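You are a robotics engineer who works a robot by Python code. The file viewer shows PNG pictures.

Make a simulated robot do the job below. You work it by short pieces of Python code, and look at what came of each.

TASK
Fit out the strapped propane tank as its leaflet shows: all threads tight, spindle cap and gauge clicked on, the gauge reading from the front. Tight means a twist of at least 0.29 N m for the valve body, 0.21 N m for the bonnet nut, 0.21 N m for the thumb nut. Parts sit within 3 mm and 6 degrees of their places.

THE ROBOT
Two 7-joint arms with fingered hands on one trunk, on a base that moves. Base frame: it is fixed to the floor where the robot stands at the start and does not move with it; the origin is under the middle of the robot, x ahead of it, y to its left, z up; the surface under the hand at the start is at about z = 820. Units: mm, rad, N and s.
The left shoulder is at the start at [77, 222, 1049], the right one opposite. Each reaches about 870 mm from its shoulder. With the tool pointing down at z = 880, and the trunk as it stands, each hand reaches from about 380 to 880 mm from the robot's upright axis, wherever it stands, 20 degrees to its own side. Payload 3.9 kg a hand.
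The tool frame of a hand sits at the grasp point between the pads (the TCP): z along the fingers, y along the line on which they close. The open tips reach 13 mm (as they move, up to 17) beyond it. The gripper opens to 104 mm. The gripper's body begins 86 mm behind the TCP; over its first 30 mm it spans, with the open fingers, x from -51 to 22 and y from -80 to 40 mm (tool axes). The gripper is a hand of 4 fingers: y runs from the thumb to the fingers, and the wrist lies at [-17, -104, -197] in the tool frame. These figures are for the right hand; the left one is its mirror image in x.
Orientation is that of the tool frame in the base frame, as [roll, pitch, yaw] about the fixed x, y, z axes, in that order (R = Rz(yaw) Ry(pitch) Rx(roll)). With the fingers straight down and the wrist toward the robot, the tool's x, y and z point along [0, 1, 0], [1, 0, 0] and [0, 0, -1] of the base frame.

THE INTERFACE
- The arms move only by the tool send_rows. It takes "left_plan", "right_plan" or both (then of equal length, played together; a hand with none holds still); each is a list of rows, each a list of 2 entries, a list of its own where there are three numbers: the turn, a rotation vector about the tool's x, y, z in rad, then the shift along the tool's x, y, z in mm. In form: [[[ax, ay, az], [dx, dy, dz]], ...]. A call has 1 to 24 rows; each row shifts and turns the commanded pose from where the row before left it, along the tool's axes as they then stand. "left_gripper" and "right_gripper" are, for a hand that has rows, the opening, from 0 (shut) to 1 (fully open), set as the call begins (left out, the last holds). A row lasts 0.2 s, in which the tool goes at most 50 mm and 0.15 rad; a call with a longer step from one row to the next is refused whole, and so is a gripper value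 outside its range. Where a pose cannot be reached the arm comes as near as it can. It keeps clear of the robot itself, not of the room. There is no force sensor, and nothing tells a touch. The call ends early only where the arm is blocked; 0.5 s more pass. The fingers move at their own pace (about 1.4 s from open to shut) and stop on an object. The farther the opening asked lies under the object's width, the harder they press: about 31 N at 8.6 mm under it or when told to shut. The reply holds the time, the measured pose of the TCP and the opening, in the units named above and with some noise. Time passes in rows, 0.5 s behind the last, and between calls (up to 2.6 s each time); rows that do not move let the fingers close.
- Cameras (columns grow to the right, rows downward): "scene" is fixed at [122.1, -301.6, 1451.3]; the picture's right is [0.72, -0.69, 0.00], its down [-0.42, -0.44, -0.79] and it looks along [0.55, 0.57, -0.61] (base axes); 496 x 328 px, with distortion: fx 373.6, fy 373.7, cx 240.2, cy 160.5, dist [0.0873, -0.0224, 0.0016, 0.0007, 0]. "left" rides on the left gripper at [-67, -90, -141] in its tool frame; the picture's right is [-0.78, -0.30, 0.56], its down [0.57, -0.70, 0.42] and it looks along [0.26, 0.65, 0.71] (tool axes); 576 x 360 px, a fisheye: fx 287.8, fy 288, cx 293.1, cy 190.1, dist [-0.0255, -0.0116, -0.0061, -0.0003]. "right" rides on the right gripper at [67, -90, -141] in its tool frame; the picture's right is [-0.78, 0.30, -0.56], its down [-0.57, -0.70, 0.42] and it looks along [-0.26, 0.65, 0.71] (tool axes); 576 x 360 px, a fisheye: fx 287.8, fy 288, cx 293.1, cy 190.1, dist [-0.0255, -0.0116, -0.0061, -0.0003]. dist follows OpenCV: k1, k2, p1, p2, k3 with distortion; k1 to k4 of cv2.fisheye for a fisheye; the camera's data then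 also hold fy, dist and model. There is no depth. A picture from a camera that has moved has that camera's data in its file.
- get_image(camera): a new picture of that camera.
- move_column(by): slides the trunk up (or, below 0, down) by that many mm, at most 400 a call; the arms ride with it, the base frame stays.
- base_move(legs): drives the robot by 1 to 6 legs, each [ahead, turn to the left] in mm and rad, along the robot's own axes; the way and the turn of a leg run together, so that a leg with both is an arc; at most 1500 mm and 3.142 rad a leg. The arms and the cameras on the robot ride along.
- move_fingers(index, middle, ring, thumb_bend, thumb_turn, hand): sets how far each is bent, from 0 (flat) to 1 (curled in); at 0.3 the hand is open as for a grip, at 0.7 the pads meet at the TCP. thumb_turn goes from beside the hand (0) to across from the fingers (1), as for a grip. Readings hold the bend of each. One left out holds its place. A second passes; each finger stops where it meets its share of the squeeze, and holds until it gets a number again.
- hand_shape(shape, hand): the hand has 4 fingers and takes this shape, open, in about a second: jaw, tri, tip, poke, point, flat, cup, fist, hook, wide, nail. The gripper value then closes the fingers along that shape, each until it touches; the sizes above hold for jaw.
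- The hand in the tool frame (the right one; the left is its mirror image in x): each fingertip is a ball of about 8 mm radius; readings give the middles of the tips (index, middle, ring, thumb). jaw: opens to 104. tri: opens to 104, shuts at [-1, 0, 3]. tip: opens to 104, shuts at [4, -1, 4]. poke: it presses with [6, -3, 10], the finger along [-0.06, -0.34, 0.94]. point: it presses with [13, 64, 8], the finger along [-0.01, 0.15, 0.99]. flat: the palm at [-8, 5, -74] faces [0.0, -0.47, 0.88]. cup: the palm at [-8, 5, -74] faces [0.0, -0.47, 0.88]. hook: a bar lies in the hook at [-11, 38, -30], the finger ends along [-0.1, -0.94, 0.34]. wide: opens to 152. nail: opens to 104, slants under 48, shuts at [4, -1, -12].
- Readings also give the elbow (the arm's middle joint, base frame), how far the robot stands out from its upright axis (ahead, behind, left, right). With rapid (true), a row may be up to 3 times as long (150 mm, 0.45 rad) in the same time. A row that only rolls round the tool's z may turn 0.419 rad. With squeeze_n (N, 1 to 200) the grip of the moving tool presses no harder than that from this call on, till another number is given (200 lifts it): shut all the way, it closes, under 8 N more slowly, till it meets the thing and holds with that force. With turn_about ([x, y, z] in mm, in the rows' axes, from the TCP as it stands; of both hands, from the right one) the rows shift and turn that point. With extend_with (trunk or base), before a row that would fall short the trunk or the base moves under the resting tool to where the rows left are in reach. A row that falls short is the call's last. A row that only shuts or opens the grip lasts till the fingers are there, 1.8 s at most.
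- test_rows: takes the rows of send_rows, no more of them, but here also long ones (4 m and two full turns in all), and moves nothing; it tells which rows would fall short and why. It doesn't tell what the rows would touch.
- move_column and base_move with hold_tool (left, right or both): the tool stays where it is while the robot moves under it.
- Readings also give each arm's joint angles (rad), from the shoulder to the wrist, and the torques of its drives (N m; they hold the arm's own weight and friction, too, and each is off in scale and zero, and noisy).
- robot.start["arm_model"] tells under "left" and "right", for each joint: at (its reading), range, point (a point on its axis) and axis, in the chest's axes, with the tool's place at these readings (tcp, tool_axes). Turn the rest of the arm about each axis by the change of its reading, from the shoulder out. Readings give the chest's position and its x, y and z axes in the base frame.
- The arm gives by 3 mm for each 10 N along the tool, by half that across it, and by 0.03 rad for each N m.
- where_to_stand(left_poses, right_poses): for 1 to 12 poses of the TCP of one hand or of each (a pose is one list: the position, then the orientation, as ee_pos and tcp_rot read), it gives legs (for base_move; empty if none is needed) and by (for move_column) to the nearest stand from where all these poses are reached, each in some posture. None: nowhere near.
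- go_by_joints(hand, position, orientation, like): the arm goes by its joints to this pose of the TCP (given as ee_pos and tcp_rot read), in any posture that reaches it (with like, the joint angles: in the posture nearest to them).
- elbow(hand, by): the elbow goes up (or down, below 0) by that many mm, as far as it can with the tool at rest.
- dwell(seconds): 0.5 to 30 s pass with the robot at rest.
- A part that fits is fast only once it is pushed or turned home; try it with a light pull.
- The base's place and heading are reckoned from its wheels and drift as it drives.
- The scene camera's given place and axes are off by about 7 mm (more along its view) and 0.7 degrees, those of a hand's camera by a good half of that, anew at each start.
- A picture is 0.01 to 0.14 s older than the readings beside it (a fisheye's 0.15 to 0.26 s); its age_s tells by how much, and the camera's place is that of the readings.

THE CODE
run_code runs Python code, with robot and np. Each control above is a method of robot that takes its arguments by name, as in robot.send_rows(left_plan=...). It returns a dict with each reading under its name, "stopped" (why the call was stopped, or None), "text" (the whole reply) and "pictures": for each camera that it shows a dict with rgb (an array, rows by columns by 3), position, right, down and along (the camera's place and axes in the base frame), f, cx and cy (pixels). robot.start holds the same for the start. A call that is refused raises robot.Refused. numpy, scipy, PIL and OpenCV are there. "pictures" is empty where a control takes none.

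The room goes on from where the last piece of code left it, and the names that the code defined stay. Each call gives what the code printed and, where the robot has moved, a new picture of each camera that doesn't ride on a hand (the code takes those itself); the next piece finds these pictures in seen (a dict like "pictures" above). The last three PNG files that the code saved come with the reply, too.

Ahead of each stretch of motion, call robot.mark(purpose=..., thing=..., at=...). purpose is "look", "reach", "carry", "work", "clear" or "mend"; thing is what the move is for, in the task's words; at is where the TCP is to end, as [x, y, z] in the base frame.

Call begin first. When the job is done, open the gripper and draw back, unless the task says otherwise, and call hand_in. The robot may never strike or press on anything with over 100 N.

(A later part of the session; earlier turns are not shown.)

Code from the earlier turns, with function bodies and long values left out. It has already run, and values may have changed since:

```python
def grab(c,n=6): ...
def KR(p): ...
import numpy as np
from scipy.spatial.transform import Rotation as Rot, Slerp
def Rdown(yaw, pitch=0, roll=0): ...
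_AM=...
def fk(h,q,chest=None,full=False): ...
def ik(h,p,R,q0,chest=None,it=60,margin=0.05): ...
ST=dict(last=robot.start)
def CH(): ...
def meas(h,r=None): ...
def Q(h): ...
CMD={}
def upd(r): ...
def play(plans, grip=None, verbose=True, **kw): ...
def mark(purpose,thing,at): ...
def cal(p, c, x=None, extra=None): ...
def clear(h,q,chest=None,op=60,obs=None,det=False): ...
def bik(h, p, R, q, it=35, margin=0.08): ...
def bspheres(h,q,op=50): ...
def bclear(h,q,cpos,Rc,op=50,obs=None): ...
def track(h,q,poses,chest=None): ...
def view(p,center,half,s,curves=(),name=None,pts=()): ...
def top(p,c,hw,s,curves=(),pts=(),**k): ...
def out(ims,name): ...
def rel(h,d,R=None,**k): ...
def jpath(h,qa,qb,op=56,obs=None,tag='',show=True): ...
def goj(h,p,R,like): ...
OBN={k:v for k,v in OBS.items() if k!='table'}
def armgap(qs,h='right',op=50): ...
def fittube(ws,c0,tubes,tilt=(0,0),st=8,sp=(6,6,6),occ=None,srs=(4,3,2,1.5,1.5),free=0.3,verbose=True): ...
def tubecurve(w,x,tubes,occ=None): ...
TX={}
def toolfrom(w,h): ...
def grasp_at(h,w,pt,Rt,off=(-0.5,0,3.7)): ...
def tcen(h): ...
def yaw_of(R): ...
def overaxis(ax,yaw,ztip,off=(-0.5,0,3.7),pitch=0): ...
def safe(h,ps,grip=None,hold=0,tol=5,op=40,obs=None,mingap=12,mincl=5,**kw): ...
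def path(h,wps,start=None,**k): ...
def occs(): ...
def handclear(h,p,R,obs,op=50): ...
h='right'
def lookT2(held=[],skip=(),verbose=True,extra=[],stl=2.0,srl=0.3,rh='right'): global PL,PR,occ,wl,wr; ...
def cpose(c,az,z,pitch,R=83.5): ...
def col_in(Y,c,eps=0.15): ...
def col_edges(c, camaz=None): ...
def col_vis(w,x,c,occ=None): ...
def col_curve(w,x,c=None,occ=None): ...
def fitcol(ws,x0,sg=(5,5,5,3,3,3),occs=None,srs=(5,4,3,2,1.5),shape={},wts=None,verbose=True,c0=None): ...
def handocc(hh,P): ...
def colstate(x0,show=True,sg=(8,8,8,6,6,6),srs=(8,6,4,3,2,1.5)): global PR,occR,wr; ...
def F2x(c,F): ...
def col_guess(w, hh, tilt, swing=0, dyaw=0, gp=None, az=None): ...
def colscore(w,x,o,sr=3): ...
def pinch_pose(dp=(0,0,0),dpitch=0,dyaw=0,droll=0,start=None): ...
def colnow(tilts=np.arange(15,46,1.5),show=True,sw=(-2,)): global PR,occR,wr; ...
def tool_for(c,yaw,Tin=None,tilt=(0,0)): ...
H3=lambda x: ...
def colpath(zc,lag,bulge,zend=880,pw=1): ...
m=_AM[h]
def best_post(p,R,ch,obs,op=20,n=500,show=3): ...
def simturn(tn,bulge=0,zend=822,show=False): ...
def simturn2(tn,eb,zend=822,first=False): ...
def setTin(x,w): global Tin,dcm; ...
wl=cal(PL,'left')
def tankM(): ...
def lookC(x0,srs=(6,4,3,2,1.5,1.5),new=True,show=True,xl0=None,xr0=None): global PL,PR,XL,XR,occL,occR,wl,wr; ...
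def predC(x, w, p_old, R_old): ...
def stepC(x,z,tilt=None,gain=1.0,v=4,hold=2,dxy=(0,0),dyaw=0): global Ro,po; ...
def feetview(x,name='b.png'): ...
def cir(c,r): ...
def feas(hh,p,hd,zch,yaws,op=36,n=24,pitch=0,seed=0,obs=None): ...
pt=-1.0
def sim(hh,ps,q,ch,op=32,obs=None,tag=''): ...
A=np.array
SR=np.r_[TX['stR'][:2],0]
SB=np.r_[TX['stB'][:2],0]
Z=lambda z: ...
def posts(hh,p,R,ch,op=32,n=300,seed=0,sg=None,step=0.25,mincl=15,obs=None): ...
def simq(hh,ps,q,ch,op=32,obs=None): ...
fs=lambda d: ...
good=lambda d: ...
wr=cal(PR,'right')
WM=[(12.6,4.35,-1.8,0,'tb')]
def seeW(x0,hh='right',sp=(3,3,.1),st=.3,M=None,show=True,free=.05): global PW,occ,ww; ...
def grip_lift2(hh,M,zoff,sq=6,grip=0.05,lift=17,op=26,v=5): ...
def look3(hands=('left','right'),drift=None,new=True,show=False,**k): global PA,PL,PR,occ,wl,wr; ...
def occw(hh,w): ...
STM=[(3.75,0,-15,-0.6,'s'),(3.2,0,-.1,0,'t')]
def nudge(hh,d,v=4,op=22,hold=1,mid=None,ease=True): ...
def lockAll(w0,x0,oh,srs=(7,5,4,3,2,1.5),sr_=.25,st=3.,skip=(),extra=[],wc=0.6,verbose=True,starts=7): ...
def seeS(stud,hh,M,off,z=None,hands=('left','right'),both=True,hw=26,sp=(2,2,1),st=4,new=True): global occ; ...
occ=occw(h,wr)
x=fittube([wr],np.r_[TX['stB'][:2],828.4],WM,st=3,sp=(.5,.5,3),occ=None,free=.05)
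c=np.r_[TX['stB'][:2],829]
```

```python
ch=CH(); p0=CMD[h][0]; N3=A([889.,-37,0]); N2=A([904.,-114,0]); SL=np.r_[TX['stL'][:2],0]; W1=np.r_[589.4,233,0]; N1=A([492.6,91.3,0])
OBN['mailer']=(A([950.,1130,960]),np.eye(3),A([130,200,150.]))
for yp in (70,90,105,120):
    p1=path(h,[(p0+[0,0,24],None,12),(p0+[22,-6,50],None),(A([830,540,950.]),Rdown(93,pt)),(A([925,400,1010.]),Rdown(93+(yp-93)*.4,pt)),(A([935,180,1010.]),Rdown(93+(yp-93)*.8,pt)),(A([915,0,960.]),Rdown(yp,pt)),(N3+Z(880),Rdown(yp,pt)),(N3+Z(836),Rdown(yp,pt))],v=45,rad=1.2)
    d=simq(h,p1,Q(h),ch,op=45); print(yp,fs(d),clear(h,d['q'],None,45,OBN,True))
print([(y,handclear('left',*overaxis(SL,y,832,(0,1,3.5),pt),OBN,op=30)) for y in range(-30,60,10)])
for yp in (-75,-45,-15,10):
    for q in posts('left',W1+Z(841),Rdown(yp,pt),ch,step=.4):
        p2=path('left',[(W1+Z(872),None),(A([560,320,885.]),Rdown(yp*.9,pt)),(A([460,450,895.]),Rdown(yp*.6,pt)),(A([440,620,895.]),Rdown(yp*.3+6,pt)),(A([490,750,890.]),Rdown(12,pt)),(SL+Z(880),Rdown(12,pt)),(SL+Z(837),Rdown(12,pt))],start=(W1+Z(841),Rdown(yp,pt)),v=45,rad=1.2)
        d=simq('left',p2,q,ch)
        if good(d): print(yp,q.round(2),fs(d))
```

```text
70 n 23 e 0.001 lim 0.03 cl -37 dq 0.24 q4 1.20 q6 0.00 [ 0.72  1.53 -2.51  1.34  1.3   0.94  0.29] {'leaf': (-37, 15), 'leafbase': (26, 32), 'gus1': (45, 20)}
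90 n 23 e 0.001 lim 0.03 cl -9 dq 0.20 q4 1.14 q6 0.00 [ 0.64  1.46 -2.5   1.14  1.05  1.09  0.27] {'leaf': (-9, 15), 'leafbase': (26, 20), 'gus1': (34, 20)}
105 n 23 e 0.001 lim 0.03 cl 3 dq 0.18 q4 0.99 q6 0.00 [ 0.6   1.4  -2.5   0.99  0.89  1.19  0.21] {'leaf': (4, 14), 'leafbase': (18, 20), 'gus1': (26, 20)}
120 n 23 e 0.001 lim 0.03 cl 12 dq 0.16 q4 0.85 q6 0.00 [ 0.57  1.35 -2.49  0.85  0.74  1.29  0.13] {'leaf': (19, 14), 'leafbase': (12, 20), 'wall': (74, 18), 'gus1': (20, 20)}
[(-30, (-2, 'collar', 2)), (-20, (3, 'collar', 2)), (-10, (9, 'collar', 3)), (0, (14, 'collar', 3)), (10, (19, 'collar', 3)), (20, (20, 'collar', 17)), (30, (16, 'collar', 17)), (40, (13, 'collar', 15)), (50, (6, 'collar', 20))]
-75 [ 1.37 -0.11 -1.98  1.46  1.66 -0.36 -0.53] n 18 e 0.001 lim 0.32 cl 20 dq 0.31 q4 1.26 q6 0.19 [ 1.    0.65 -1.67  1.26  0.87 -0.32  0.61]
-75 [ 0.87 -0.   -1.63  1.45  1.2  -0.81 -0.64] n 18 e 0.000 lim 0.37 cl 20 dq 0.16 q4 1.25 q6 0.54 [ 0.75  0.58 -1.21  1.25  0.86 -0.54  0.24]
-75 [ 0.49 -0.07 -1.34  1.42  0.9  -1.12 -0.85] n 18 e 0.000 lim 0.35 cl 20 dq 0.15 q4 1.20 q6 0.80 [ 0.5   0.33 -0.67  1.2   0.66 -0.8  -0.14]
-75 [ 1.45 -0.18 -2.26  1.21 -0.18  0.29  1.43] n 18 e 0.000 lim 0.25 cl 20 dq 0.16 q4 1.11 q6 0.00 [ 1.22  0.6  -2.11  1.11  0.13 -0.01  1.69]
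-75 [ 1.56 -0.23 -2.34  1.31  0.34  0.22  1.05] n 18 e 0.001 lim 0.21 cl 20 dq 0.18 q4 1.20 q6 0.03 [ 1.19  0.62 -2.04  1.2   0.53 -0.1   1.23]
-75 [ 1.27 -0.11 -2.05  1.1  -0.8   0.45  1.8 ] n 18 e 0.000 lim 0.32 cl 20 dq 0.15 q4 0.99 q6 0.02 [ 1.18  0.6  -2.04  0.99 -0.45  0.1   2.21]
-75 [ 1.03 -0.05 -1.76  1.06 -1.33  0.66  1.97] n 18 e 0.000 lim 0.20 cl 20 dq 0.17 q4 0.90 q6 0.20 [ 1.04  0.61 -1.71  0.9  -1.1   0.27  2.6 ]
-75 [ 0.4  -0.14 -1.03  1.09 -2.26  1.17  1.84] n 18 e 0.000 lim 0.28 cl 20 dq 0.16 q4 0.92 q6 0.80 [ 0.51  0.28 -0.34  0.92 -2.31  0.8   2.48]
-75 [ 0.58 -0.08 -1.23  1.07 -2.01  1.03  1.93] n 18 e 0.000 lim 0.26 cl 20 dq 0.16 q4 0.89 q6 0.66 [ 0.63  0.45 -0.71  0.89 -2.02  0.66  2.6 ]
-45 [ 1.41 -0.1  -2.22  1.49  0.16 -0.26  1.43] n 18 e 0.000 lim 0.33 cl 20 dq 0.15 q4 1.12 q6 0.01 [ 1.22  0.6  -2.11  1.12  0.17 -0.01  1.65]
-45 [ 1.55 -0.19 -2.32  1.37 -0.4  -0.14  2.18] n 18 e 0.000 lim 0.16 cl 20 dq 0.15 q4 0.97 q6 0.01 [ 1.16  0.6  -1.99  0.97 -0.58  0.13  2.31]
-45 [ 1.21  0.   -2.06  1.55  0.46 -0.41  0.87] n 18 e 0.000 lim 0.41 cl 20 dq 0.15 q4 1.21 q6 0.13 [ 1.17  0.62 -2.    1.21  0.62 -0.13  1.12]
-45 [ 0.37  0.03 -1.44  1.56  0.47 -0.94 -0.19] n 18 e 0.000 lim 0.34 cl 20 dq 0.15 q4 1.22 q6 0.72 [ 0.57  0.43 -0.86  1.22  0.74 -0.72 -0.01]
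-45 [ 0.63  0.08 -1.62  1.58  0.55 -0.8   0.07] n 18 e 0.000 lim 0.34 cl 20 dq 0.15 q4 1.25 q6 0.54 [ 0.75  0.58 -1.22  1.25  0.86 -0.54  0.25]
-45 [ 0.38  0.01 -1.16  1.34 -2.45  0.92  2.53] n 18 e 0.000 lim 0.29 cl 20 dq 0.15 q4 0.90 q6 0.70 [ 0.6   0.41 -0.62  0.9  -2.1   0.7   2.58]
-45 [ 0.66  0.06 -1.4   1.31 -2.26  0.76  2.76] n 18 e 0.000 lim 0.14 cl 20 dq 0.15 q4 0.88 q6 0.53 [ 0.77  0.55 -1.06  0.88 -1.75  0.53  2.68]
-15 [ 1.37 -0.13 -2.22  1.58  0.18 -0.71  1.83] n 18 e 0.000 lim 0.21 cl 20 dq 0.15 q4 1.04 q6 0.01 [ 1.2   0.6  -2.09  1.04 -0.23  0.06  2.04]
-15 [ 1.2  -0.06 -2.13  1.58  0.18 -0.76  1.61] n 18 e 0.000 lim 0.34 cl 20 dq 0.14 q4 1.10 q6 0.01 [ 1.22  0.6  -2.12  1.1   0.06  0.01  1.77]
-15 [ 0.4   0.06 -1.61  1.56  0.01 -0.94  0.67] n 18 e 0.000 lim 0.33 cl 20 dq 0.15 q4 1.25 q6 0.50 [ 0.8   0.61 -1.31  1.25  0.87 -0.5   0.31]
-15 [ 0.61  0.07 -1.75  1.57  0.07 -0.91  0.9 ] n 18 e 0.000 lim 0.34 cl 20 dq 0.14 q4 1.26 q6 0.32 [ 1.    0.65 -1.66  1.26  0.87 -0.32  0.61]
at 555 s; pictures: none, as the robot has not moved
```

```python
def bestpost(hh,p,R,ch,op=45,n=250,seed=0,obs=None):
    rng=np.random.default_rng(seed); m_=_AM[hh]
    q0=rng.uniform(m_['rng'][:,0],m_['rng'][:,1],(n,7))*[.6,.7,.9,1,1,1,1]+[.4,.3,0,0,0,0,0]
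    q,e=bik(hh,np.tile((np.array(p)-ch[0])@ch[1],(n,1)),np.tile(ch[1].T@R,(n,1,1)),q0); lim=np.minimum(q-m_['rng'][:,0],m_['rng'][:,1]-q).min(1); q=q[(e<3e-3)&(lim>.1)&(q[:,3]>.45)]
    o=[]
    if len(q):
        cl=bclear(hh,q,*ch,op,obs or OBN)
        for s in (-1,1):
            k=np.where(np.sign(q[:,5])==s)[0]
            if len(k): i=k[(np.minimum(cl[k],30)-3*np.abs(q[k,2])).argmax()]; o.append((cl[i],q[i]))
    return o
for nm,P_ in (('n3',N3),('n2',N2)):
    for y in (60,75,90,105,120,135,-60,-90,-120):
        print(nm,y,'   '.join('cl %3d %s'%(c,q.round(2)) for c,q in bestpost(h,P_+Z(836),Rdown(y,pt),ch)))
print(OBN['leafbase'],OBN['gus1'])
```

```text
n3 60 cl  11 [-0.1   1.63 -1.17  1.14 -2.6  -0.66 -2.16]   cl  11 [-0.73  1.    0.07  1.08 -0.71  0.7   1.4 ]
n3 75 cl  23 [ 0.04  1.59 -1.3   1.03 -2.76 -0.82 -2.22]   cl  16 [-0.63  1.02  0.03  0.94 -0.74  0.92  1.2 ]
n3 90 cl  25 [ 0.32  1.51 -1.67  0.88 -2.76 -1.02 -2.36]   cl  10 [-0.5   1.08 -0.09  0.79 -0.74  1.11  0.99]
n3 105 cl  18 [-0.27  1.37 -0.49  0.92  2.61 -1.12 -2.15]   cl   3 [-0.17  1.4  -1.12  0.82  0.06  1.12  0.56]
n3 120 cl  12 [-0.27  1.19 -0.12  0.88  2.1  -1.36 -2.19]   cl  12 [ 0.25  1.41 -1.85  0.76  0.33  1.25  0.29]
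n3 135 cl   7 [-0.16  1.16 -0.16  0.82  1.96 -1.49 -2.37]   cl   7 [ 0.06  1.28 -1.26  0.5  -0.26  1.41  0.29]
n3 -60 cl -35 [-0.43  0.34  0.4   1.61 -0.16 -1.33  1.6 ]   cl -11 [-0.5   1.45 -0.32  1.49 -2.34  1.02 -0.94]
n3 -90 cl -35 [-0.42  0.73  0.11  1.52  0.31 -1.62  2.31]   cl  24 [-0.01  1.54 -0.91  1.3  -1.89  1.11 -0.67]
n3 -120 cl -19 [ 1.    0.39  2.45  1.06 -2.05 -1.01  1.88]   cl  11 [-0.19  1.26 -0.34  1.04 -1.98  1.48 -0.55]
n2 60 cl  32 [-0.65  1.24 -0.02  0.97  2.61 -0.8  -1.68]   cl  46 [-0.61  1.    0.04  0.73 -0.61  0.93  1.21]
n2 75 cl  32 [-0.46  1.25 -0.18  0.76  2.61 -1.04 -1.91]   cl  46 [-0.43  1.03 -0.07  0.48 -0.66  1.17  0.99]
n2 90 cl  21 [-0.16  1.21 -0.4   0.45  2.55 -1.3  -2.15]   cl  19 [ 0.03  1.29 -1.88  0.53  0.8   1.3   0.51]
n2 105 
n2 120 
n2 135 
n2 -60 cl -23 [ 0.98  0.47  2.46  1.31 -1.2  -0.44  0.08]   cl   0 [-0.45  1.58 -0.59  1.33 -2.15  0.74 -0.98]
n2 -90 cl -21 [ 0.96  1.55 -2.43  1.54  1.37 -0.63  2.89]   cl  32 [-0.04  1.58 -1.04  1.15 -1.73  0.93 -0.83]
n2 -120 cl  29 [ 0.97  1.39 -2.44  1.24  2.16 -0.81  2.7 ]   cl  30 [-0.15  1.36 -0.61  0.86 -1.73  1.3  -0.72]
(array([741.73730677, 104.95684405, 823.        ]), array([[ 0.99954516, -0.03015737,  0.        ],
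       [ 0.03015737,  0.99954516,  0.        ],
       [ 0.        ,  0.        ,  1.        ]]), array([ 98., 211.,   3.])) (array([793.33403265, -16.5       , 907.49993604]), array([[-0.33392312, -0.00177814, -0.94259863],
       [-0.00532492,  0.99998582,  0.        ],
       [ 0.94258527,  0.00501926, -0.33392786]]), array([93.89821064,  3.        , 12.        ]))
at 555 s; pictures: none, as the robot has not moved
```

```python
def nutcarry(P_,yp,rl,stud,yE,route,zg=836):
    R_=lambda f:Rdown(yp+(yE-yp)*f,pt,rl); S={'stR':SR,'stB':SB}[stud]
    if route=='over': mid=[(P_+[12,0,960],R_(0)),(P_+[5,25,1125],R_(.1)),(A([800,170,1145.]),R_(.45))]+([(A([690,330,1080.]),R_(.7)),(A([600,430,930.]),R_(.95))] if stud=='stR' else [(A([790,400,1110.]),R_(.7)),(A([765,560,950.]),R_(.95))])
    else: mid=[(P_+[15,0,930],R_(0)),(A([925,30,1030.]),R_(.1)),(A([925,230,1030.]),R_(.3)),(A([890,400,1010.]),R_(.5))]+([(A([740,450,960.]),R_(.75)),(A([610,440,900.]),R_(.95))] if stud=='stR' else [(A([790,570,930.]),R_(.9))])
    return path(h,[(P_+Z(zg+25),None,10)]+mid+[(S+Z(885),R_(1)),(S+Z(842),R_(1))],start=(P_+Z(zg),Rdown(yp,pt,rl)),v=45,rad=1.2)
RES={}
for nm,P_ in (('n3',N3),('n2',N2)):
  for stud,yE in (('stR',-8),('stB',93)):
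    L=[]
    for rl in (0,10):
      for yp in (60,75,90):
        for q in posts(h,P_+Z(836),Rdown(yp,pt,rl),ch,op=45,step=.5,mincl=14,n=150):
          for route in ('over','behind'):
            d=simq(h,nutcarry(P_,yp,rl,stud,yE,route),q,ch,op=34)
            if d['e']<3e-3: L.append((min(d['cl'],22)+60*min(d['lim'],.25)-30*max(d['dq']-.2,0)+20*min(d['q4'],.6),rl,yp,route,q,d))
    L.sort(key=lambda a:-a[0]); RES[nm,stud]=L; print(nm,stud,len(L))
    for a in L[:4]: print('   %.0f'%a[0],a[1:4],a[4].round(2),fs(a[5]))
```

```text
n3 stR 0
n3 stB 5
   29 (10, 90, 'behind') [-0.2   1.31 -0.48  0.8   2.57 -1.19 -1.86] n 24 e 0.001 lim 0.03 cl 21 dq 0.41 q4 0.82 q6 0.66 [ 0.7   0.58 -0.99  1.17  1.27 -0.66 -0.21]
   4 (10, 60, 'behind') [-0.54  0.88  0.27  0.83 -1.04  1.05  1.54] n 24 e 0.000 lim 0.31 cl -22 dq 0.18 q4 0.74 q6 0.73 [ 0.67  0.48 -0.77  0.74 -1.59  0.73  2.32]
   -0 (10, 60, 'behind') [-0.58  1.01  0.02  0.86 -0.71  0.95  1.46] n 24 e 0.001 lim 0.14 cl -17 dq 0.31 q4 0.74 q6 0.65 [ 0.74  0.55 -1.01  0.74 -1.35  0.65  2.31]
   -0 (0, 75, 'behind') [-0.63  1.03  0.03  0.94 -0.74  0.92  1.2 ] n 24 e 0.001 lim 0.09 cl -10 dq 0.42 q4 0.91 q6 0.52 [ 0.77  0.62 -1.11  0.91 -1.61  0.52  2.57]
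n2 stR 12
   41 (0, 75, 'behind') [ 0.05  1.44 -1.84  0.86  0.93  1.1   0.52] n 27 e 0.001 lim 0.18 cl 18 dq 0.19 q4 0.89 q6 0.09 [ 0.74  0.52 -1.59  1.74  0.43 -1.76  2.62]
   39 (10, 60, 'behind') [ 0.05  1.35 -1.9   0.72  1.    1.16  0.86] n 27 e 0.001 lim 0.12 cl 24 dq 0.26 q4 0.76 q6 0.03 [ 0.86  0.58 -1.79  1.82  0.39 -1.64  2.88]
   34 (0, 90, 'behind') [-0.12  1.21 -1.41  0.38  0.42  1.31  0.61] n 27 e 0.001 lim 0.11 cl 21 dq 0.28 q4 0.46 q6 0.11 [ 0.3   0.33 -1.15  1.62 -0.1  -1.82  2.19]
   31 (0, 75, 'behind') [-0.48  0.94  0.47  0.89  1.86 -1.2  -1.69] n 27 e 0.001 lim 0.11 cl 17 dq 0.37 q4 0.91 q6 0.52 [ 0.29  0.32 -1.13  1.62 -0.12 -1.82  2.17]
n2 stB 31
   43 (0, 75, 'behind') [-0.48  0.94  0.47  0.89  1.86 -1.2  -1.69] n 25 e 0.001 lim 0.25 cl 17 dq 0.25 q4 0.91 q6 0.68 [ 0.6   0.55 -0.93  1.27  0.86 -0.68 -0.03]
   34 (0, 90, 'behind') [-0.01  1.28 -1.76  0.5   0.71  1.3   0.53] n 25 e 0.001 lim 0.38 cl 7 dq 0.20 q4 0.57 q6 0.35 [ 0.94  0.68 -1.5   0.93 -1.23  0.35  2.52]
   32 (10, 60, 'behind') [-0.42  1.02  0.32  0.72  2.04 -1.18 -1.49] n 25 e 0.001 lim 0.09 cl 20 dq 0.43 q4 0.75 q6 0.59 [ 0.69  0.57 -0.96  1.16  1.26 -0.67 -0.22]
   30 (0, 60, 'behind') [-0.6   0.84  0.56  1.09  1.78 -1.02 -1.4 ] n 25 e 0.001 lim 0.21 cl 6 dq 0.23 q4 1.11 q6 0.69 [ 0.59  0.54 -0.9   1.27  0.85 -0.69 -0.05]
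at 555 s; pictures: none, as the robot has not moved
```

```python
OLf={k:OBN[k] for k in ('leaf','gus1','gus2','wall','peg')}
for dz in (0,-50,-100):
  c_=(ch[0]+[0,0,dz],ch[1])
  for rl in (0,8,15):
    for y in (60,75,90,105):
        rng=np.random.default_rng(0); n=200; p=N3+Z(836); R=Rdown(y,pt,rl)
        q0=A([0.3,1.4,-2.1,1.,0.9,1.1,.4])+rng.normal(size=(n,7))*[.4,.2,.5,.2,.4,.2,.4]
        q,e=bik(h,np.tile((p-c_[0])@c_[1],(n,1)),np.tile(c_[1].T@R,(n,1,1)),q0); lim=np.minimum(q-m['rng'][:,0],m['rng'][:,1]-q).min(1); q=q[(e<3e-3)&(lim>.1)&(q[:,3]>.45)&(q[:,5]>0)]
        if len(q):
            cl=bclear(h,q,*c_,45,OLf); i=cl.argmax(); ok=q[cl>12]
            print(dz,rl,y,'cl %d'%cl[i],q[i].round(2),'q3 ok',(ok[:,2].min().round(2),ok[:,2].max().round(2)) if len(ok) else '',clear(h,q[i],c_,45,OBN,True))
```

```text
0 0 60 cl -4 [-0.73  1.39 -0.47  1.28  0.32  0.52  0.84] q3 ok  {'leaf': (-4, 16), 'leafbase': (21, 32), 'gus1': (38, 41)}
0 0 75 cl 5 [-0.58  1.4  -0.62  1.12  0.16  0.74  0.81] q3 ok  {'leaf': (5, 15), 'leafbase': (28, 32), 'gus1': (42, 20)}
0 0 90 cl 4 [-0.43  1.37 -0.73  0.94 -0.01  0.95  0.75] q3 ok  {'leaf': (4, 14), 'leafbase': (26, 20), 'gus1': (34, 20)}
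0 0 105 cl 3 [ 0.59  1.41 -2.47  0.99  0.87  1.19  0.22] q3 ok  {'leaf': (4, 14), 'leafbase': (18, 20), 'gus1': (26, 20)}
0 8 60 cl 7 [-0.57  1.4  -0.66  1.11  0.26  0.72  1.03] q3 ok  {'leaf': (8, 15), 'leafbase': (21, 32), 'gus1': (50, 32)}
0 8 75 cl 6 [-0.4   1.36 -0.8   0.91  0.08  0.94  0.98] q3 ok  {'leaf': (6, 14), 'leafbase': (28, 32), 'gus1': (42, 20)}
0 8 90 cl 2 [ 0.06  1.43 -1.57  0.84  0.41  1.12  0.7 ] q3 ok  {'leaf': (2, 13), 'leafbase': (26, 20), 'gus1': (34, 20)}
0 8 105 cl 14 [ 0.51  1.31 -2.46  0.76  0.81  1.32  0.43] q3 ok (np.float64(-2.46), np.float64(-2.24)) {'leaf': (14, 13), 'leafbase': (19, 20), 'wall': (70, 18), 'gus1': (27, 20)}
0 15 60 cl 10 [-0.41  1.35 -0.82  0.92  0.21  0.92  1.17] q3 ok  {'leaf': (11, 14), 'leafbase': (21, 32), 'gus1': (50, 32)}
0 15 75 cl 0 [-0.24  1.27 -0.9   0.65 -0.01  1.16  1.12] q3 ok  {'leaf': (0, 13), 'leafbase': (28, 32), 'gus1': (43, 20)}
0 15 90 cl 1 [ 0.43  1.25 -2.46  0.66  0.95  1.38  0.7 ] q3 ok  {'leaf': (1, 13), 'leafbase': (26, 20), 'wall': (72, 18), 'gus1': (35, 20)}
-50 0 60 cl 0 [-1.01  1.45 -0.18  1.41  0.27  0.51  0.92] q3 ok  {'leaf': (0, 16), 'leafbase': (21, 32), 'gus1': (38, 41)}
-50 0 75 cl 5 [-0.83  1.55 -0.43  1.3   0.27  0.72  0.79] q3 ok  {'leaf': (5, 15), 'leafbase': (28, 32), 'gus1': (42, 20)}
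-50 0 90 cl 6 [-0.64  1.53 -0.58  1.14  0.08  0.92  0.74] q3 ok  {'leaf': (7, 14), 'leafbase': (26, 20), 'gus1': (34, 20)}
-50 0 105 cl 7 [-0.36  1.57 -0.93  1.03  0.06  1.09  0.58] q3 ok  {'leaf': (8, 13), 'leafbase': (18, 20), 'gus1': (26, 20)}
-50 8 60 cl 7 [-0.81  1.55 -0.48  1.29  0.37  0.71  1.  ] q3 ok  {'leaf': (8, 15), 'leafbase': (21, 32), 'gus1': (50, 32)}
-50 8 75 cl 9 [-0.62  1.52 -0.63  1.12  0.15  0.91  0.99] q3 ok  {'leaf': (9, 14), 'leafbase': (28, 32), 'gus1': (42, 20)}
-50 8 90 cl 6 [-0.44  1.47 -0.71  0.94 -0.07  1.11  0.93] q3 ok  {'leaf': (7, 13), 'leafbase': (26, 20), 'gus1': (34, 20)}
-50 8 105 cl 18 [ 0.68  1.51 -2.46  0.99  0.63  1.27  0.44] q3 ok (np.float64(-2.46), np.float64(-1.84)) {'leaf': (19, 13), 'leafbase': (19, 20), 'wall': (70, 18), 'gus1': (27, 20)}
-50 15 60 cl 14 [-0.64  1.51 -0.63  1.12  0.25  0.88  1.18] q3 ok (np.float64(-0.63), np.float64(-0.63)) {'leaf': (15, 14), 'leafbase': (21, 32), 'gus1': (50, 32)}
-50 15 75 cl 8 [-0.43  1.46 -0.78  0.93  0.06  1.09  1.13] q3 ok  {'leaf': (9, 13), 'leafbase': (28, 32), 'gus1': (43, 20)}
-50 15 90 cl 9 [ 0.62  1.47 -2.46  0.94  0.76  1.31  0.67] q3 ok  {'leaf': (10, 13), 'leafbase': (26, 20), 'wall': (72, 18), 'gus1': (35, 20)}
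-50 15 105 cl 23 [ 0.6   1.41 -2.47  0.79  0.62  1.41  0.58] q3 ok (np.float64(-2.47), np.float64(-1.81)) {'leaf': (23, 13), 'leafbase': (19, 20), 'wall': (48, 18), 'gus1': (27, 20)}
-100 0 60 cl -25 [ 0.96  2.01 -2.46  1.67  0.94  0.66  0.49] q3 ok  {'leaf': (-25, 15), 'leafbase': (21, 32), 'gus1': (38, 41)}
-100 0 75 cl -16 [-1.01  1.92 -0.54  1.52  0.84  0.82  0.5 ] q3 ok  {'leaf': (-16, 15), 'leafbase': (28, 32), 'gus1': (42, 20)}
-100 0 90 cl 3 [-0.98  1.71 -0.35  1.29  0.25  0.92  0.69] q3 ok  {'leaf': (4, 14), 'leafbase': (26, 20), 'gus1': (34, 20)}
-100 0 105 cl 7 [-0.71  1.67 -0.54  1.15  0.03  1.09  0.63] q3 ok  {'leaf': (8, 13), 'leafbase': (18, 20), 'gus1': (26, 20)}
-100 8 60 cl 22 [-1.05  1.29  0.14  1.27 -0.34  0.78  1.45] q3 ok (np.float64(0.14), np.float64(0.14)) {'leaf': (23, 41), 'leafbase': (21, 32), 'gus1': (50, 32)}
-100 8 75 cl 6 [-0.93  1.69 -0.41  1.28  0.3   0.91  0.94] q3 ok  {'leaf': (6, 14), 'leafbase': (28, 32), 'gus1': (42, 20)}
-100 8 90 cl 7 [-0.67  1.65 -0.58  1.12  0.07  1.09  0.9 ] q3 ok  {'leaf': (8, 13), 'leafbase': (26, 20), 'gus1': (34, 20)}
-100 8 105 cl 15 [ 0.83  1.69 -2.46  1.12  0.44  1.24  0.51] q3 ok (np.float64(-2.46), np.float64(-2.0)) {'leaf': (15, 13), 'leafbase': (19, 20), 'wall': (70, 18), 'gus1': (27, 20)}
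-100 15 60 cl 14 [-0.96  1.63 -0.34  1.27  0.32  0.88  1.18] q3 ok (np.float64(-0.34), np.float64(-0.34)) {'leaf': (15, 14), 'leafbase': (21, 32), 'gus1': (50, 32)}
-100 15 75 cl 10 [-0.68  1.61 -0.58  1.1   0.13  1.08  1.13] q3 ok  {'leaf': (10, 13), 'leafbase': (28, 32), 'gus1': (43, 20)}
-100 15 90 cl 8 [ 0.77  1.66 -2.47  1.09  0.57  1.28  0.72] q3 ok  {'leaf': (9, 13), 'leafbase': (26, 20), 'wall': (72, 18), 'gus1': (35, 20)}
-100 15 105 cl 23 [ 0.77  1.6  -2.46  0.97  0.43  1.38  0.62] q3 ok (np.float64(-2.46), np.float64(-1.7)) {'leaf': (23, 13), 'leafbase': (19, 20), 'wall': (48, 18), 'gus1': (27, 20)}
at 555 s; pictures: none, as the robot has not moved
```

```python
def nullscan(hh,p,R,q,c_,obs,op=45):
    q,e=ik(hh,p,R,q,c_); o=[]
    if e>2e-3: return 'unreach'
    for sgn in (1,-1):
        qq=q.copy()
        for k in range(40):
            pp,RR,pts,axs=fk(hh,qq,c_,True); J=np.vstack([np.cross(axs,pp-pts).T/200,axs.T]); nv=np.linalg.svd(J)[2][-1]; nv*=sgn*np.sign(nv[2])
            qq,e=ik(hh,p,R,qq+nv*0.1,c_)
            if e>2e-3 or qq[2]>-1.0: break
            o.append((qq[2],clear(hh,qq,c_,op,obs),qq[3]))
    o=A(sorted(o)); return 'q4 %.2f '%o[:,2].min()+' '.join('%.1f:%d'%(a,np.interp(a,o[:,0],o[:,1])) for a in (-2.5,-2.3,-2.1,-1.9,-1.7,-1.5,-1.2))
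OLeaf={'leaf':OBN['leaf']}
for dz in (0,-30):
  for nm,P_,ys in (('n3',N3,(115,125,135,145)),('n2',N2,(65,75,85))):
    for y in ys:
      for rl in (0,6):
        print(dz,nm,y,rl,nullscan(h,P_+Z(836),Rdown(y,pt,rl),A([0.5,1.4,-2.2,.9,0.7,1.2,.3]),(ch[0]+[0,0,dz],ch[1]),OLeaf),handclear(h,P_+Z(836),Rdown(y,pt,rl),OBN,44))
```

```text
0 n3 115 0 q4 0.68 -2.5:14 -2.3:12 -2.1:12 -1.9:11 -1.7:9 -1.5:6 -1.2:2 (14, 'leafbase', 0)
0 n3 115 6 q4 0.44 -2.5:20 -2.3:18 -2.1:15 -1.9:12 -1.7:8 -1.5:4 -1.2:-1 (15, 'leafbase', 0)
0 n3 125 0 q4 0.56 -2.5:23 -2.3:21 -2.1:19 -1.9:16 -1.7:12 -1.5:8 -1.2:2 (11, 'leafbase', 0)
0 n3 125 6 q4 0.31 -2.5:26 -2.3:24 -2.1:21 -1.9:17 -1.7:13 -1.5:8 -1.2:-1 (11, 'leafbase', 0)
0 n3 135 0 q4 0.45 -2.5:30 -2.3:27 -2.1:25 -1.9:21 -1.7:17 -1.5:13 -1.2:6 (8, 'leafbase', 0)
0 n3 135 6 q4 0.19 -2.5:32 -2.3:29 -2.1:25 -1.9:20 -1.7:15 -1.5:8 -1.2:0 (9, 'leafbase', 0)
0 n3 145 0 q4 0.39 -2.5:36 -2.3:34 -2.1:31 -1.9:28 -1.7:24 -1.5:19 -1.2:10 (7, 'leafbase', 0)
0 n3 145 6 q4 0.18 -2.5:37 -2.3:34 -2.1:30 -1.9:25 -1.7:19 -1.5:13 -1.2:5 (7, 'leafbase', 0)
0 n2 65 0 q4 0.92 -2.5:5 -2.3:12 -2.1:17 -1.9:22 -1.7:27 -1.5:32 -1.2:39 (51, 'leafbase', 12)
0 n2 65 6 q4 0.67 -2.5:4 -2.3:11 -2.1:17 -1.9:23 -1.7:28 -1.5:33 -1.2:39 (51, 'leafbase', 12)
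0 n2 75 0 q4 0.73 -2.5:5 -2.3:12 -2.1:18 -1.9:23 -1.7:28 -1.5:33 -1.2:39 (46, 'leafbase', 0)
0 n2 75 6 q4 0.21 -2.5:3 -2.3:9 -2.1:14 -1.9:19 -1.7:23 -1.5:25 -1.2:25 (46, 'leafbase', 0)
0 n2 85 0 q4 0.46 -2.5:7 -2.3:12 -2.1:17 -1.9:22 -1.7:26 -1.5:30 -1.2:34 (41, 'leafbase', 0)
0 n2 85 6 unreach (41, 'leafbase', 0)
-30 n3 115 0 q4 0.85 -2.5:15 -2.3:14 -2.1:13 -1.9:13 -1.7:12 -1.5:10 -1.2:7 (14, 'leafbase', 0)
-30 n3 115 6 q4 0.68 -2.5:24 -2.3:22 -2.1:19 -1.9:16 -1.7:13 -1.5:10 -1.2:6 (15, 'leafbase', 0)
-30 n3 125 0 q4 0.75 -2.5:26 -2.3:24 -2.1:22 -1.9:19 -1.7:16 -1.5:13 -1.2:8 (11, 'leafbase', 0)
-30 n3 125 6 q4 0.59 -2.5:32 -2.3:29 -2.1:27 -1.9:23 -1.7:20 -1.5:16 -1.2:8 (11, 'leafbase', 0)
-30 n3 135 0 q4 0.68 -2.5:33 -2.3:31 -2.1:28 -1.9:25 -1.7:22 -1.5:18 -1.2:12 (8, 'leafbase', 0)
-30 n3 135 6 q4 0.54 -2.5:39 -2.3:37 -2.1:34 -1.9:30 -1.7:26 -1.5:20 -1.2:11 (9, 'leafbase', 0)
-30 n3 145 0 q4 0.62 -2.5:41 -2.3:38 -2.1:36 -1.9:32 -1.7:29 -1.5:25 -1.2:17 (7, 'leafbase', 0)
-30 n3 145 6 q4 0.53 -2.5:46 -2.3:43 -2.1:40 -1.9:35 -1.7:31 -1.5:25 -1.2:16 (7, 'leafbase', 0)
-30 n2 65 0 q4 1.08 -2.5:9 -2.3:15 -2.1:19 -1.9:23 -1.7:27 -1.5:31 -1.2:37 (51, 'leafbase', 12)
-30 n2 65 6 q4 0.87 -2.5:8 -2.3:15 -2.1:20 -1.9:25 -1.7:30 -1.5:34 -1.2:41 (51, 'leafbase', 12)
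-30 n2 75 0 q4 0.92 -2.5:10 -2.3:16 -2.1:21 -1.9:25 -1.7:30 -1.5:34 -1.2:40 (46, 'leafbase', 0)
-30 n2 75 6 q4 0.67 -2.5:10 -2.3:16 -2.1:21 -1.9:25 -1.7:29 -1.5:34 -1.2:39 (46, 'leafbase', 0)
-30 n2 85 0 q4 0.74 -2.5:11 -2.3:17 -2.1:21 -1.9:26 -1.7:30 -1.5:34 -1.2:39 (41, 'leafbase', 0)
-30 n2 85 6 q4 0.36 -2.5:4 -2.3:9 -2.1:13 -1.9:17 -1.7:20 -1.5:23 -1.2:24 (41, 'leafbase', 0)
at 555 s; pictures: none, as the robot has not moved
```

```python
def gap2(qR,qL,op=40):
    Ar,ra=bspheres('right',qR,op); Bl,rb=bspheres('left',qL,op); return (np.linalg.norm(Ar[:,:,None]-Bl[:,None],axis=3)-ra[:,None]-rb).min((1,2))
p0=CMD['right'][0]
pR=path('right',[(p0+[0,0,24],None,12),(p0+[22,-6,50],None),(A([830,540,950.]),Rdown(95,pt)),(A([925,400,1010.]),Rdown(108,pt)),(A([935,180,1015.]),Rdown(125,pt)),(A([915,20,1000.]),Rdown(135,pt))],v=45,rad=1.2)
dR=simq('right',pR,Q('right'),ch,op=45); print(fs(dR))
print('left yaw now',yaw_of(CMD['left'][1]),CMD['left'][1].round(2))
CMD['left']=(meas('left')[0],meas('left')[1])
for yp in (-45,-20):
    pL=path('left',[(A([440,730,925.]),Rot.from_rotvec(Rot.from_matrix(Rdown(0)@CMD['left'][1].T).as_rotvec()*.4).as_matrix()@CMD['left'][1]),(A([420,600,925.]),Rdown(0,10)),(A([460,450,905.]),Rdown(yp*.6,pt)),(A([560,310,895.]),Rdown(yp*.9,pt)),(W1+Z(880),Rdown(yp,pt))],v=36,w=.11,rad=1.2)
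    dL=simq('left',pL,Q('left'),ch,op=36); print(yp,fs(dL))
    n=max(len(pR),len(pL)); ex=lambda ps:list(ps)+[ps[-1]]*(n-len(ps))
    print(gap2(A([a for a,e in track('right',Q('right'),ex(pR))]),A([a for a,e in track('left',Q('left'),ex(pL))])).round())
    p2=path('left',[(W1+Z(841),None),(W1+Z(872),None),(A([560,320,885.]),Rdown(yp*.9,pt)),(A([460,450,895.]),Rdown(yp*.6,pt)),(A([440,620,895.]),Rdown(yp*.3+6,pt)),(A([490,750,890.]),Rdown(14,pt)),(SL+Z(880),Rdown(14,pt)),(SL+Z(837),Rdown(14,pt))],start=pL[-1],v=45,rad=1.2)
    print('    ',fs(simq('left',p2,dL['q'],ch)))
```

```text
n 19 e 0.001 lim 0.03 cl 16 dq 0.13 q4 1.13 q6 0.00 [ 1.25  1.8  -2.54  1.13 -0.05  1.33  0.37]
left yaw now -3.889880972115129 [[ 0.12  0.71  0.69]
 [ 0.99 -0.05 -0.12]
 [-0.05  0.7  -0.71]]
-45 n 20 e 0.001 lim 0.28 cl -41 dq 0.22 q4 1.27 q6 1.04 [ 0.03 -0.12 -1.21  1.63  0.28 -1.19 -0.51]
[234. 240. 257. 286. 316. 318. 317. 317. 317. 317. 317. 317. 302. 282. 262. 244. 229. 215. 205. 201.]
     n 19 e 0.000 lim 0.28 cl -41 dq 0.15 q4 1.17 q6 0.90 [ 0.42  0.12 -0.38  1.17  0.45 -0.9  -0.31]
-20 n 19 e 0.001 lim 0.23 cl -95 dq 0.23 q4 1.28 q6 1.04 [-0.24 -0.18 -1.22  1.61 -0.17 -1.07 -0.17]
[234. 240. 257. 286. 315. 318. 317. 317. 317. 317. 317. 294. 271. 251. 232. 217. 205. 196. 193.]
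     n 19 e 0.000 lim 0.23 cl -93 dq 0.15 q4 1.17 q6 0.91 [ 0.42  0.1  -0.36  1.17  0.44 -0.91 -0.32]
at 555 s; pictures: none, as the robot has not moved
```

```python
yp=-45; Rm_=Rot.from_rotvec(Rot.from_matrix(Rdown(-10)@CMD['left'][1].T).as_rotvec()*.5).as_matrix()@CMD['left'][1]
qT=ik('left',W1+Z(882),Rdown(yp,pt),A([0.9,0.05,-1.8,1.57,0.55,-0.6,0.45]))[0]; print(qT,clear('left',qT,None,36,OBN,True),bclear('left',qT[None],*ch,36,OBN))
for mid in ([440,600,930],[450,520,930],[470,440,930]):
    pL=path('left',[(A([440,720,925.]),Rm_),(A(mid,float),Rdown(-15,5))],v=22,w=.07,rad=1.2)
    dL=simq('left',pL,Q('left'),ch,op=36); print(fs(dL)); jpath('left',dL['q'],qT,36,OBN,'  ')
jpath('left',Q('left'),qT,36,OBN,'direct')
```

```text
[ 0.98788983  0.11610207 -1.79643651  1.70682296  0.60736572 -0.68853438  0.4418993 ] {'leaf': (40, 24), 'leafbase': (50, 24)} [40.1232892]
n 13 e 0.000 lim 0.40 cl 43 dq 0.13 q4 1.21 q6 1.12 [-0.1   0.42 -0.37  2.11  0.81 -1.25 -0.67]
   clear -4 at 4 {'collar': (-5, 24), 'vbody': (68, 24), 'wheel': (55, 24), 'cap': (67, 30)} dev 120 sink 0 tilt 13
n 16 e 0.000 lim 0.28 cl 44 dq 0.14 q4 1.22 q6 1.12 [-0.23  0.35 -0.54  2.23  0.58 -1.23 -0.58]
   clear 40 at 29 {'leaf': (40, 24), 'leafbase': (50, 24)} dev 111 sink 0 tilt 15
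n 20 e 0.000 lim 0.26 cl 2 dq 0.14 q4 1.22 q6 1.11 [-0.33  0.24 -0.76  2.25  0.31 -1.2  -0.51]
   clear -1 at 4 {} dev 103 sink 0 tilt 16
direct clear -11 at 9 {'collar': (6, 24), 'vbody': (7, 32), 'wheel': (-11, 32), 'cap': (8, 32), 'outlet': (29, 32)} dev 167 sink 0 tilt 44
at 555 s; pictures: none, as the robot has not moved
```

```python
print(clear('left',Q('left'),None,104,OBN,True))
mark('reach','washer',W1+Z(841))
r=upd(robot.hand_shape(shape='tri',hand='left')); CMD['left']=CMD['left']
pL=path('left',[(A([440,720,925.]),Rm_),(A([450,520,930.]),Rdown(-15,5))],v=19,w=.06,rad=1.2); print(len(pL),len(pR))
r=play({'right':pR,'left':pL},{'left':0.31,'right':0.42}); assert not r['stopped']
print(clear('right',Q('right'),None,45,OBN,True))
cl,dev=jpath('left',Q('left'),qT,36,OBN,'to w1'); print(armgap(np.linspace(Q('left'),qT,20),'left').min())
```

```text
{'collar': (80, 20), 'ltable': (62, 32), 'dispenser': (39, 28)}
19 19
right t 560.7 pos [915.   17.7 999.8] err [ 0.  -2.3 -0.2] rot err [ 0.2 -0.2  0.1] w 42.0 q [ 1.    1.83 -2.23  1.13 -0.11  1.34  0.4 ]
left t 560.7 pos [451.4 518.7 929.6] err [ 1.4 -1.3 -0.4] rot err [ 0.  -0.1 -0.1] w 33.9 q [-0.23  0.36 -0.55  2.24  0.58 -1.22 -0.57]
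{'leaf': (65, 23), 'wall': (28, 18)}
to w1 clear 39 at 29 {'leaf': (40, 24), 'leafbase': (50, 24)} dev 109 sink 0 tilt 15
190.39283004056193
at 561 s; pictures: scene
```

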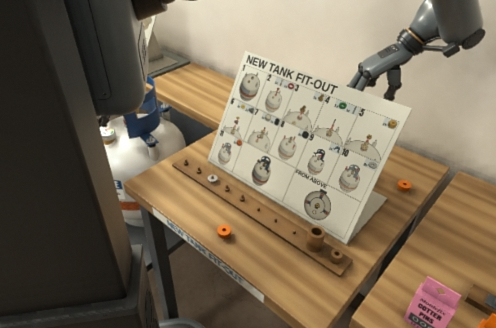

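```python
L_='left'
goj(L_,W1+Z(882),Rdown(yp,pt),qT)
robot.get_image(camera='left')
x,o=seeW(np.r_[W1[:2],837.4],L_,sp=(4,4,.1))
t,R_=toolfrom(ww,L_); tp=t+A(ST['last']['left_fingertips'])@R_.T; print(ST['last']['left_fingertips'])
cv=[np.vstack([c+8*(np.cos(a)*KR(ww)[1][0]+np.sin(a)*KR(ww)[1][1]) for c in tp[[0,1,3]] for a in np.linspace(0,6.28,24)]),tubecurve(ww,x,WM)]
PRn=grab('right',3); wrn=cal(PRn,'right'); t2,R2=toolfrom(wrn,'right'); tp2=t2+A(ST['last']['right_fingertips'])@R2.T
cv2_=[np.vstack([c+8*(np.cos(a)*KR(wrn)[1][0]+np.sin(a)*KR(wrn)[1][1]) for c in tp2[[0,1,3]] for a in np.linspace(0,6.28,24)]),cir(N3+Z(834),15),cir(N2+Z(834),15)]
out([view(ww,(300,250),90,5,cv),view(wrn,(240,270),90,5,cv2_)],'a.png')
```

```text
left t 563.4 pos [589.7 232.5 880.5] err [ 0.3 -0.5 -1.5] rot err [ 0.1 -0.2 -0.2] w 33.9 q [ 0.97  0.12 -1.79  1.71  0.6  -0.7   0.42]
{'leaf': (33, 24), 'leafbase': (47, 24)}
fit c [585.29 233.13 837.4 ] tilt [-0.  0.] dR 0.01 inl ['73/92']
in tool [-1.37 -0.53 42.76] tcp [587.  233.1 880.1]
[[-9.1, 24.1, 3.6], [10.6, 24.3, 4.0], [29.4, -7.3, -54.0], [-0.5, -24.1, 1.8]]
at 563 s; pictures: scene, b.png, a.png
```

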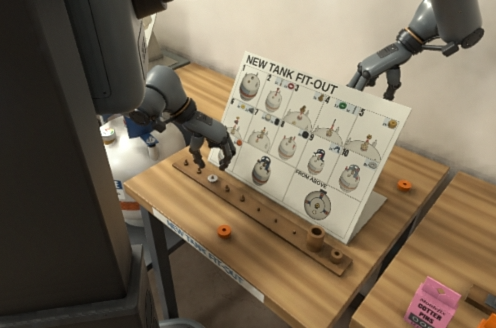

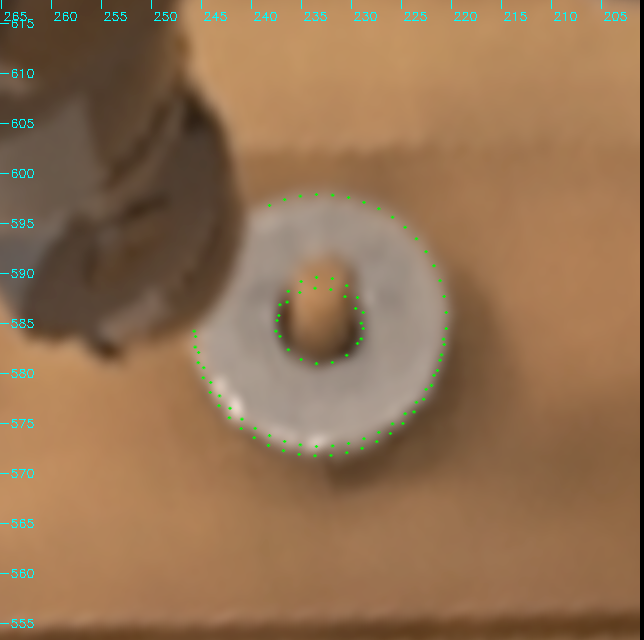

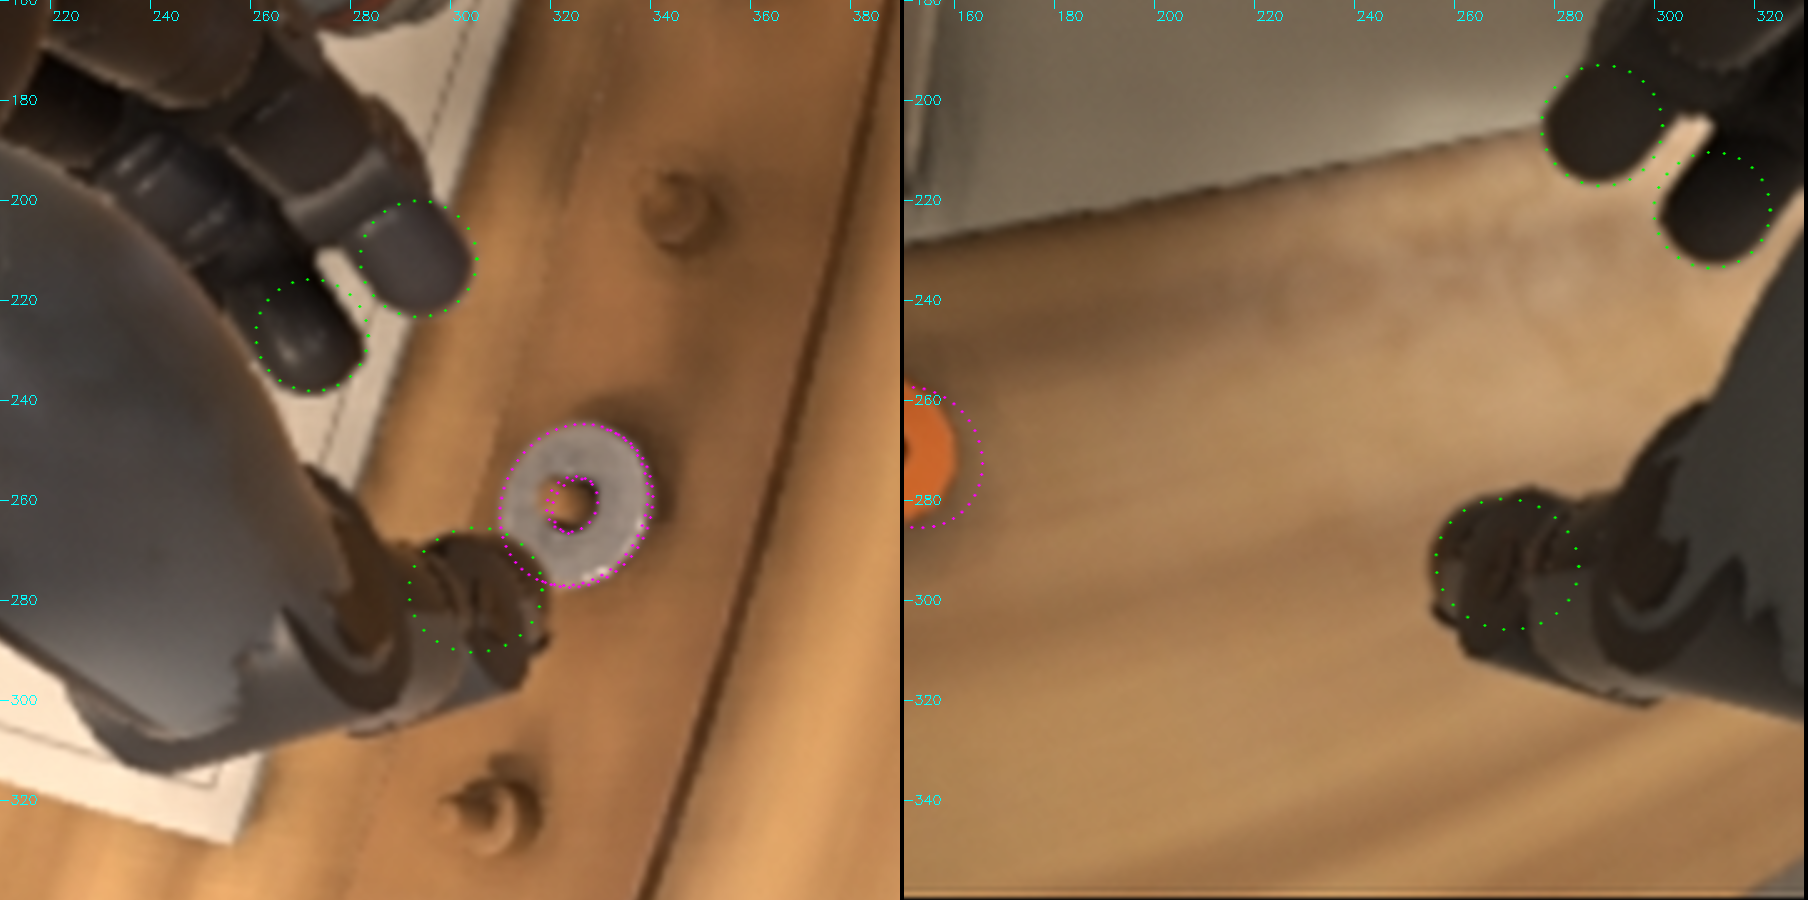

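```python
xz=fittube([ww],x[:3],WM,st=.3,sp=(4,4,4),occ=occ,free=.02)
Rt=Rdown(yp,pt); zz=(xz[2]+837.4)/2; xm=x[:3]+(xz[:3]-x[:3])*.5
pg=grasp_at(L_,ww,xm,Rt,off=(-0.3,0.6,3.2)); print(pg)
safe(L_,path(L_,[(pg+[0,0,18],Rt),(pg,Rt,6)],v=14),hold=1,op=34)
x,o=seeW(xm,L_,sp=(3,3,3))
```

```text
fit c [584.82 233.21 838.18] tilt [-0.  0.] dR 0.00 inl ['71/92']
[587.24286129 233.63871708 842.8520881 ]
left t 564.8 pos [586.8 233.4 841.9] err [-0.4 -0.2 -1. ] rot err [ 0.  -0.1 -0.2] w 33.9 q [ 0.9   0.09 -1.83  1.59  0.57 -0.63  0.39]
fit c [585.8  234.89 837.3 ] tilt [-0.  0.] dR -0.00 inl ['51/73']
in tool [-0.55 -0.42  4.93] tcp [586.5 234.9 842.2]
at 565 s; pictures: scene, b.png
```

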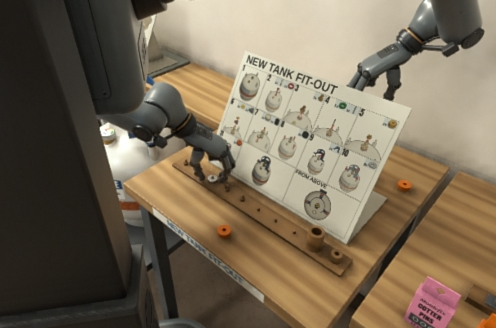

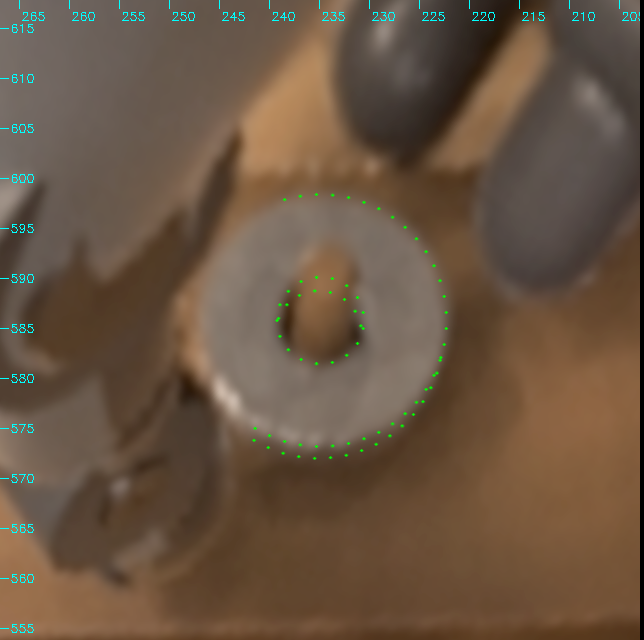

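```python
d=CMD[L_][1]@[-0.3,-0.7,0]+[0,0,-1.9]; nudge(L_,d,v=2,op=34,hold=0)
mark('carry','washer',SL+Z(838))
x,off=grip_lift2(L_,WM,3.2)
```

```text
left t 565.6 pos [586.1 233.1 841.4] err [-0.4 -0.8  0.4] rot err [ 0.  -0.2 -0.2] w 34.1 q [ 0.9   0.09 -1.83  1.59  0.57 -0.62  0.39]
(array([-0.9,  1.5]), 18.4, array([4.3, 3.3, 2.3]))
left t 568.1 pos [587.3 233.8 857. ] err [ 0.8 -0.1 -1. ] rot err [ 0.1 -0.2 -0.2] w 16.0 q [ 0.92  0.11 -1.81  1.65  0.57 -0.66  0.4 ]
(array([0.9, 0.4]), 18.1, array([3.7, 3.3, 3.5]))
fit c [586.04 233.67 853.52] tilt [-2.5 -0.6] dR 0.00 inl ['34/51']
in tool [-0.61  0.84  3.79] tcp [585.9 234.6 857.3]
at 568 s; pictures: scene, b.png
```

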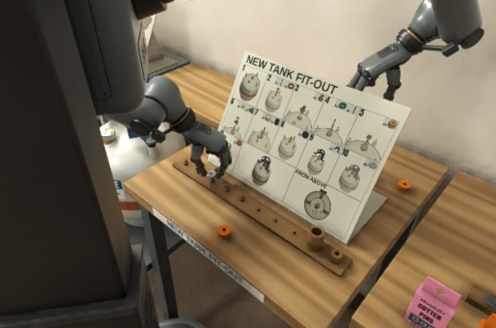

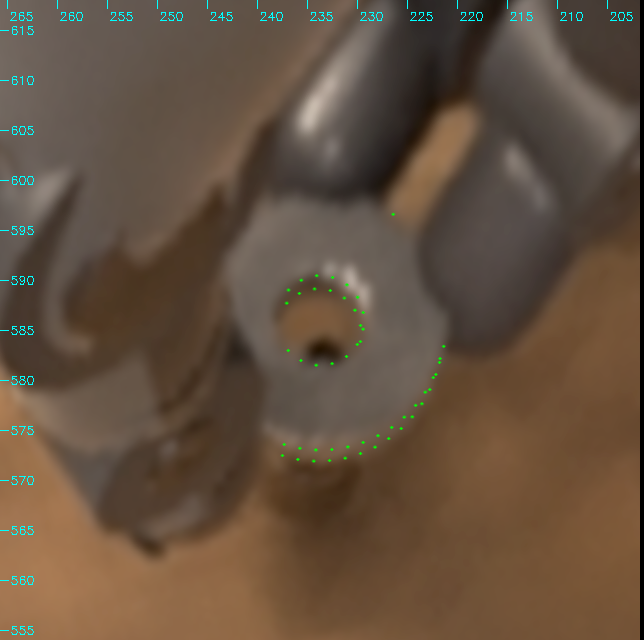

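```python
DL=A([-1.5,1.0,-2.4]); yE=14; p0=CMD[L_][0]
ps=path(L_,[(np.r_[p0[0]-3,p0[1]+10,876],None),(A([550,320,888.]),Rdown(yp*.9,pt)),(A([462,450,895.]),Rdown(yp*.6,pt)),(A([445,620,895.]),Rdown(-7,pt)),(A([495,752,890.]),Rdown(yE,pt)),overaxis(SL-DL,yE,882,off,pt),overaxis(SL-DL,yE,864,off,pt)+(10,)],v=42,rad=1.2)
print(fs(simq(L_,ps,Q(L_),CH(),op=22)))
safe(L_,ps,hold=1,op=22)
look3(hands=('left',),drift={'left':DL},show=False); out([view(wl,(390,180),180,3,[PA['left']])],'c.png')
x=seeS('stL',L_,WM,off,hands=('left',),hw=32,new=False)
```

```text
n 19 e 0.000 lim 0.36 cl 20 dq 0.13 q4 1.38 q6 0.37 [ 0.99  0.72 -1.58  1.38  0.82 -0.42  0.65]
left t 572.3 pos [577.6 739.2 866.9] err [ 0.9 -1.3 -0.9] rot err [ 0.1 -0.1 -0.3] w 18.0 q [ 0.99  0.72 -1.57  1.38  0.82 -0.42  0.64]
lock [-0.5   0.14 -0.09 -2.54  0.03  2.57] inl 496/858 world shift [ 1.7  3.1 -0.5] [340, 343, 311, 340, 204, 334, 193]
lock [-0.5   0.16 -0.08 -2.61 -0.    2.6 ] inl 496/858 world shift [ 1.8  3.2 -0.4] [345, 343, 348, 350, 348, 345, 344]
fit c [576.9  742.92 862.82] tilt [ 0.7 -1. ] dR -0.00 inl ['28/56']
in tool [-1.03  1.01  3.85] to stud [ 0.85  1.82 21.22]
at 572 s; pictures: scene, c.png, a.png
```

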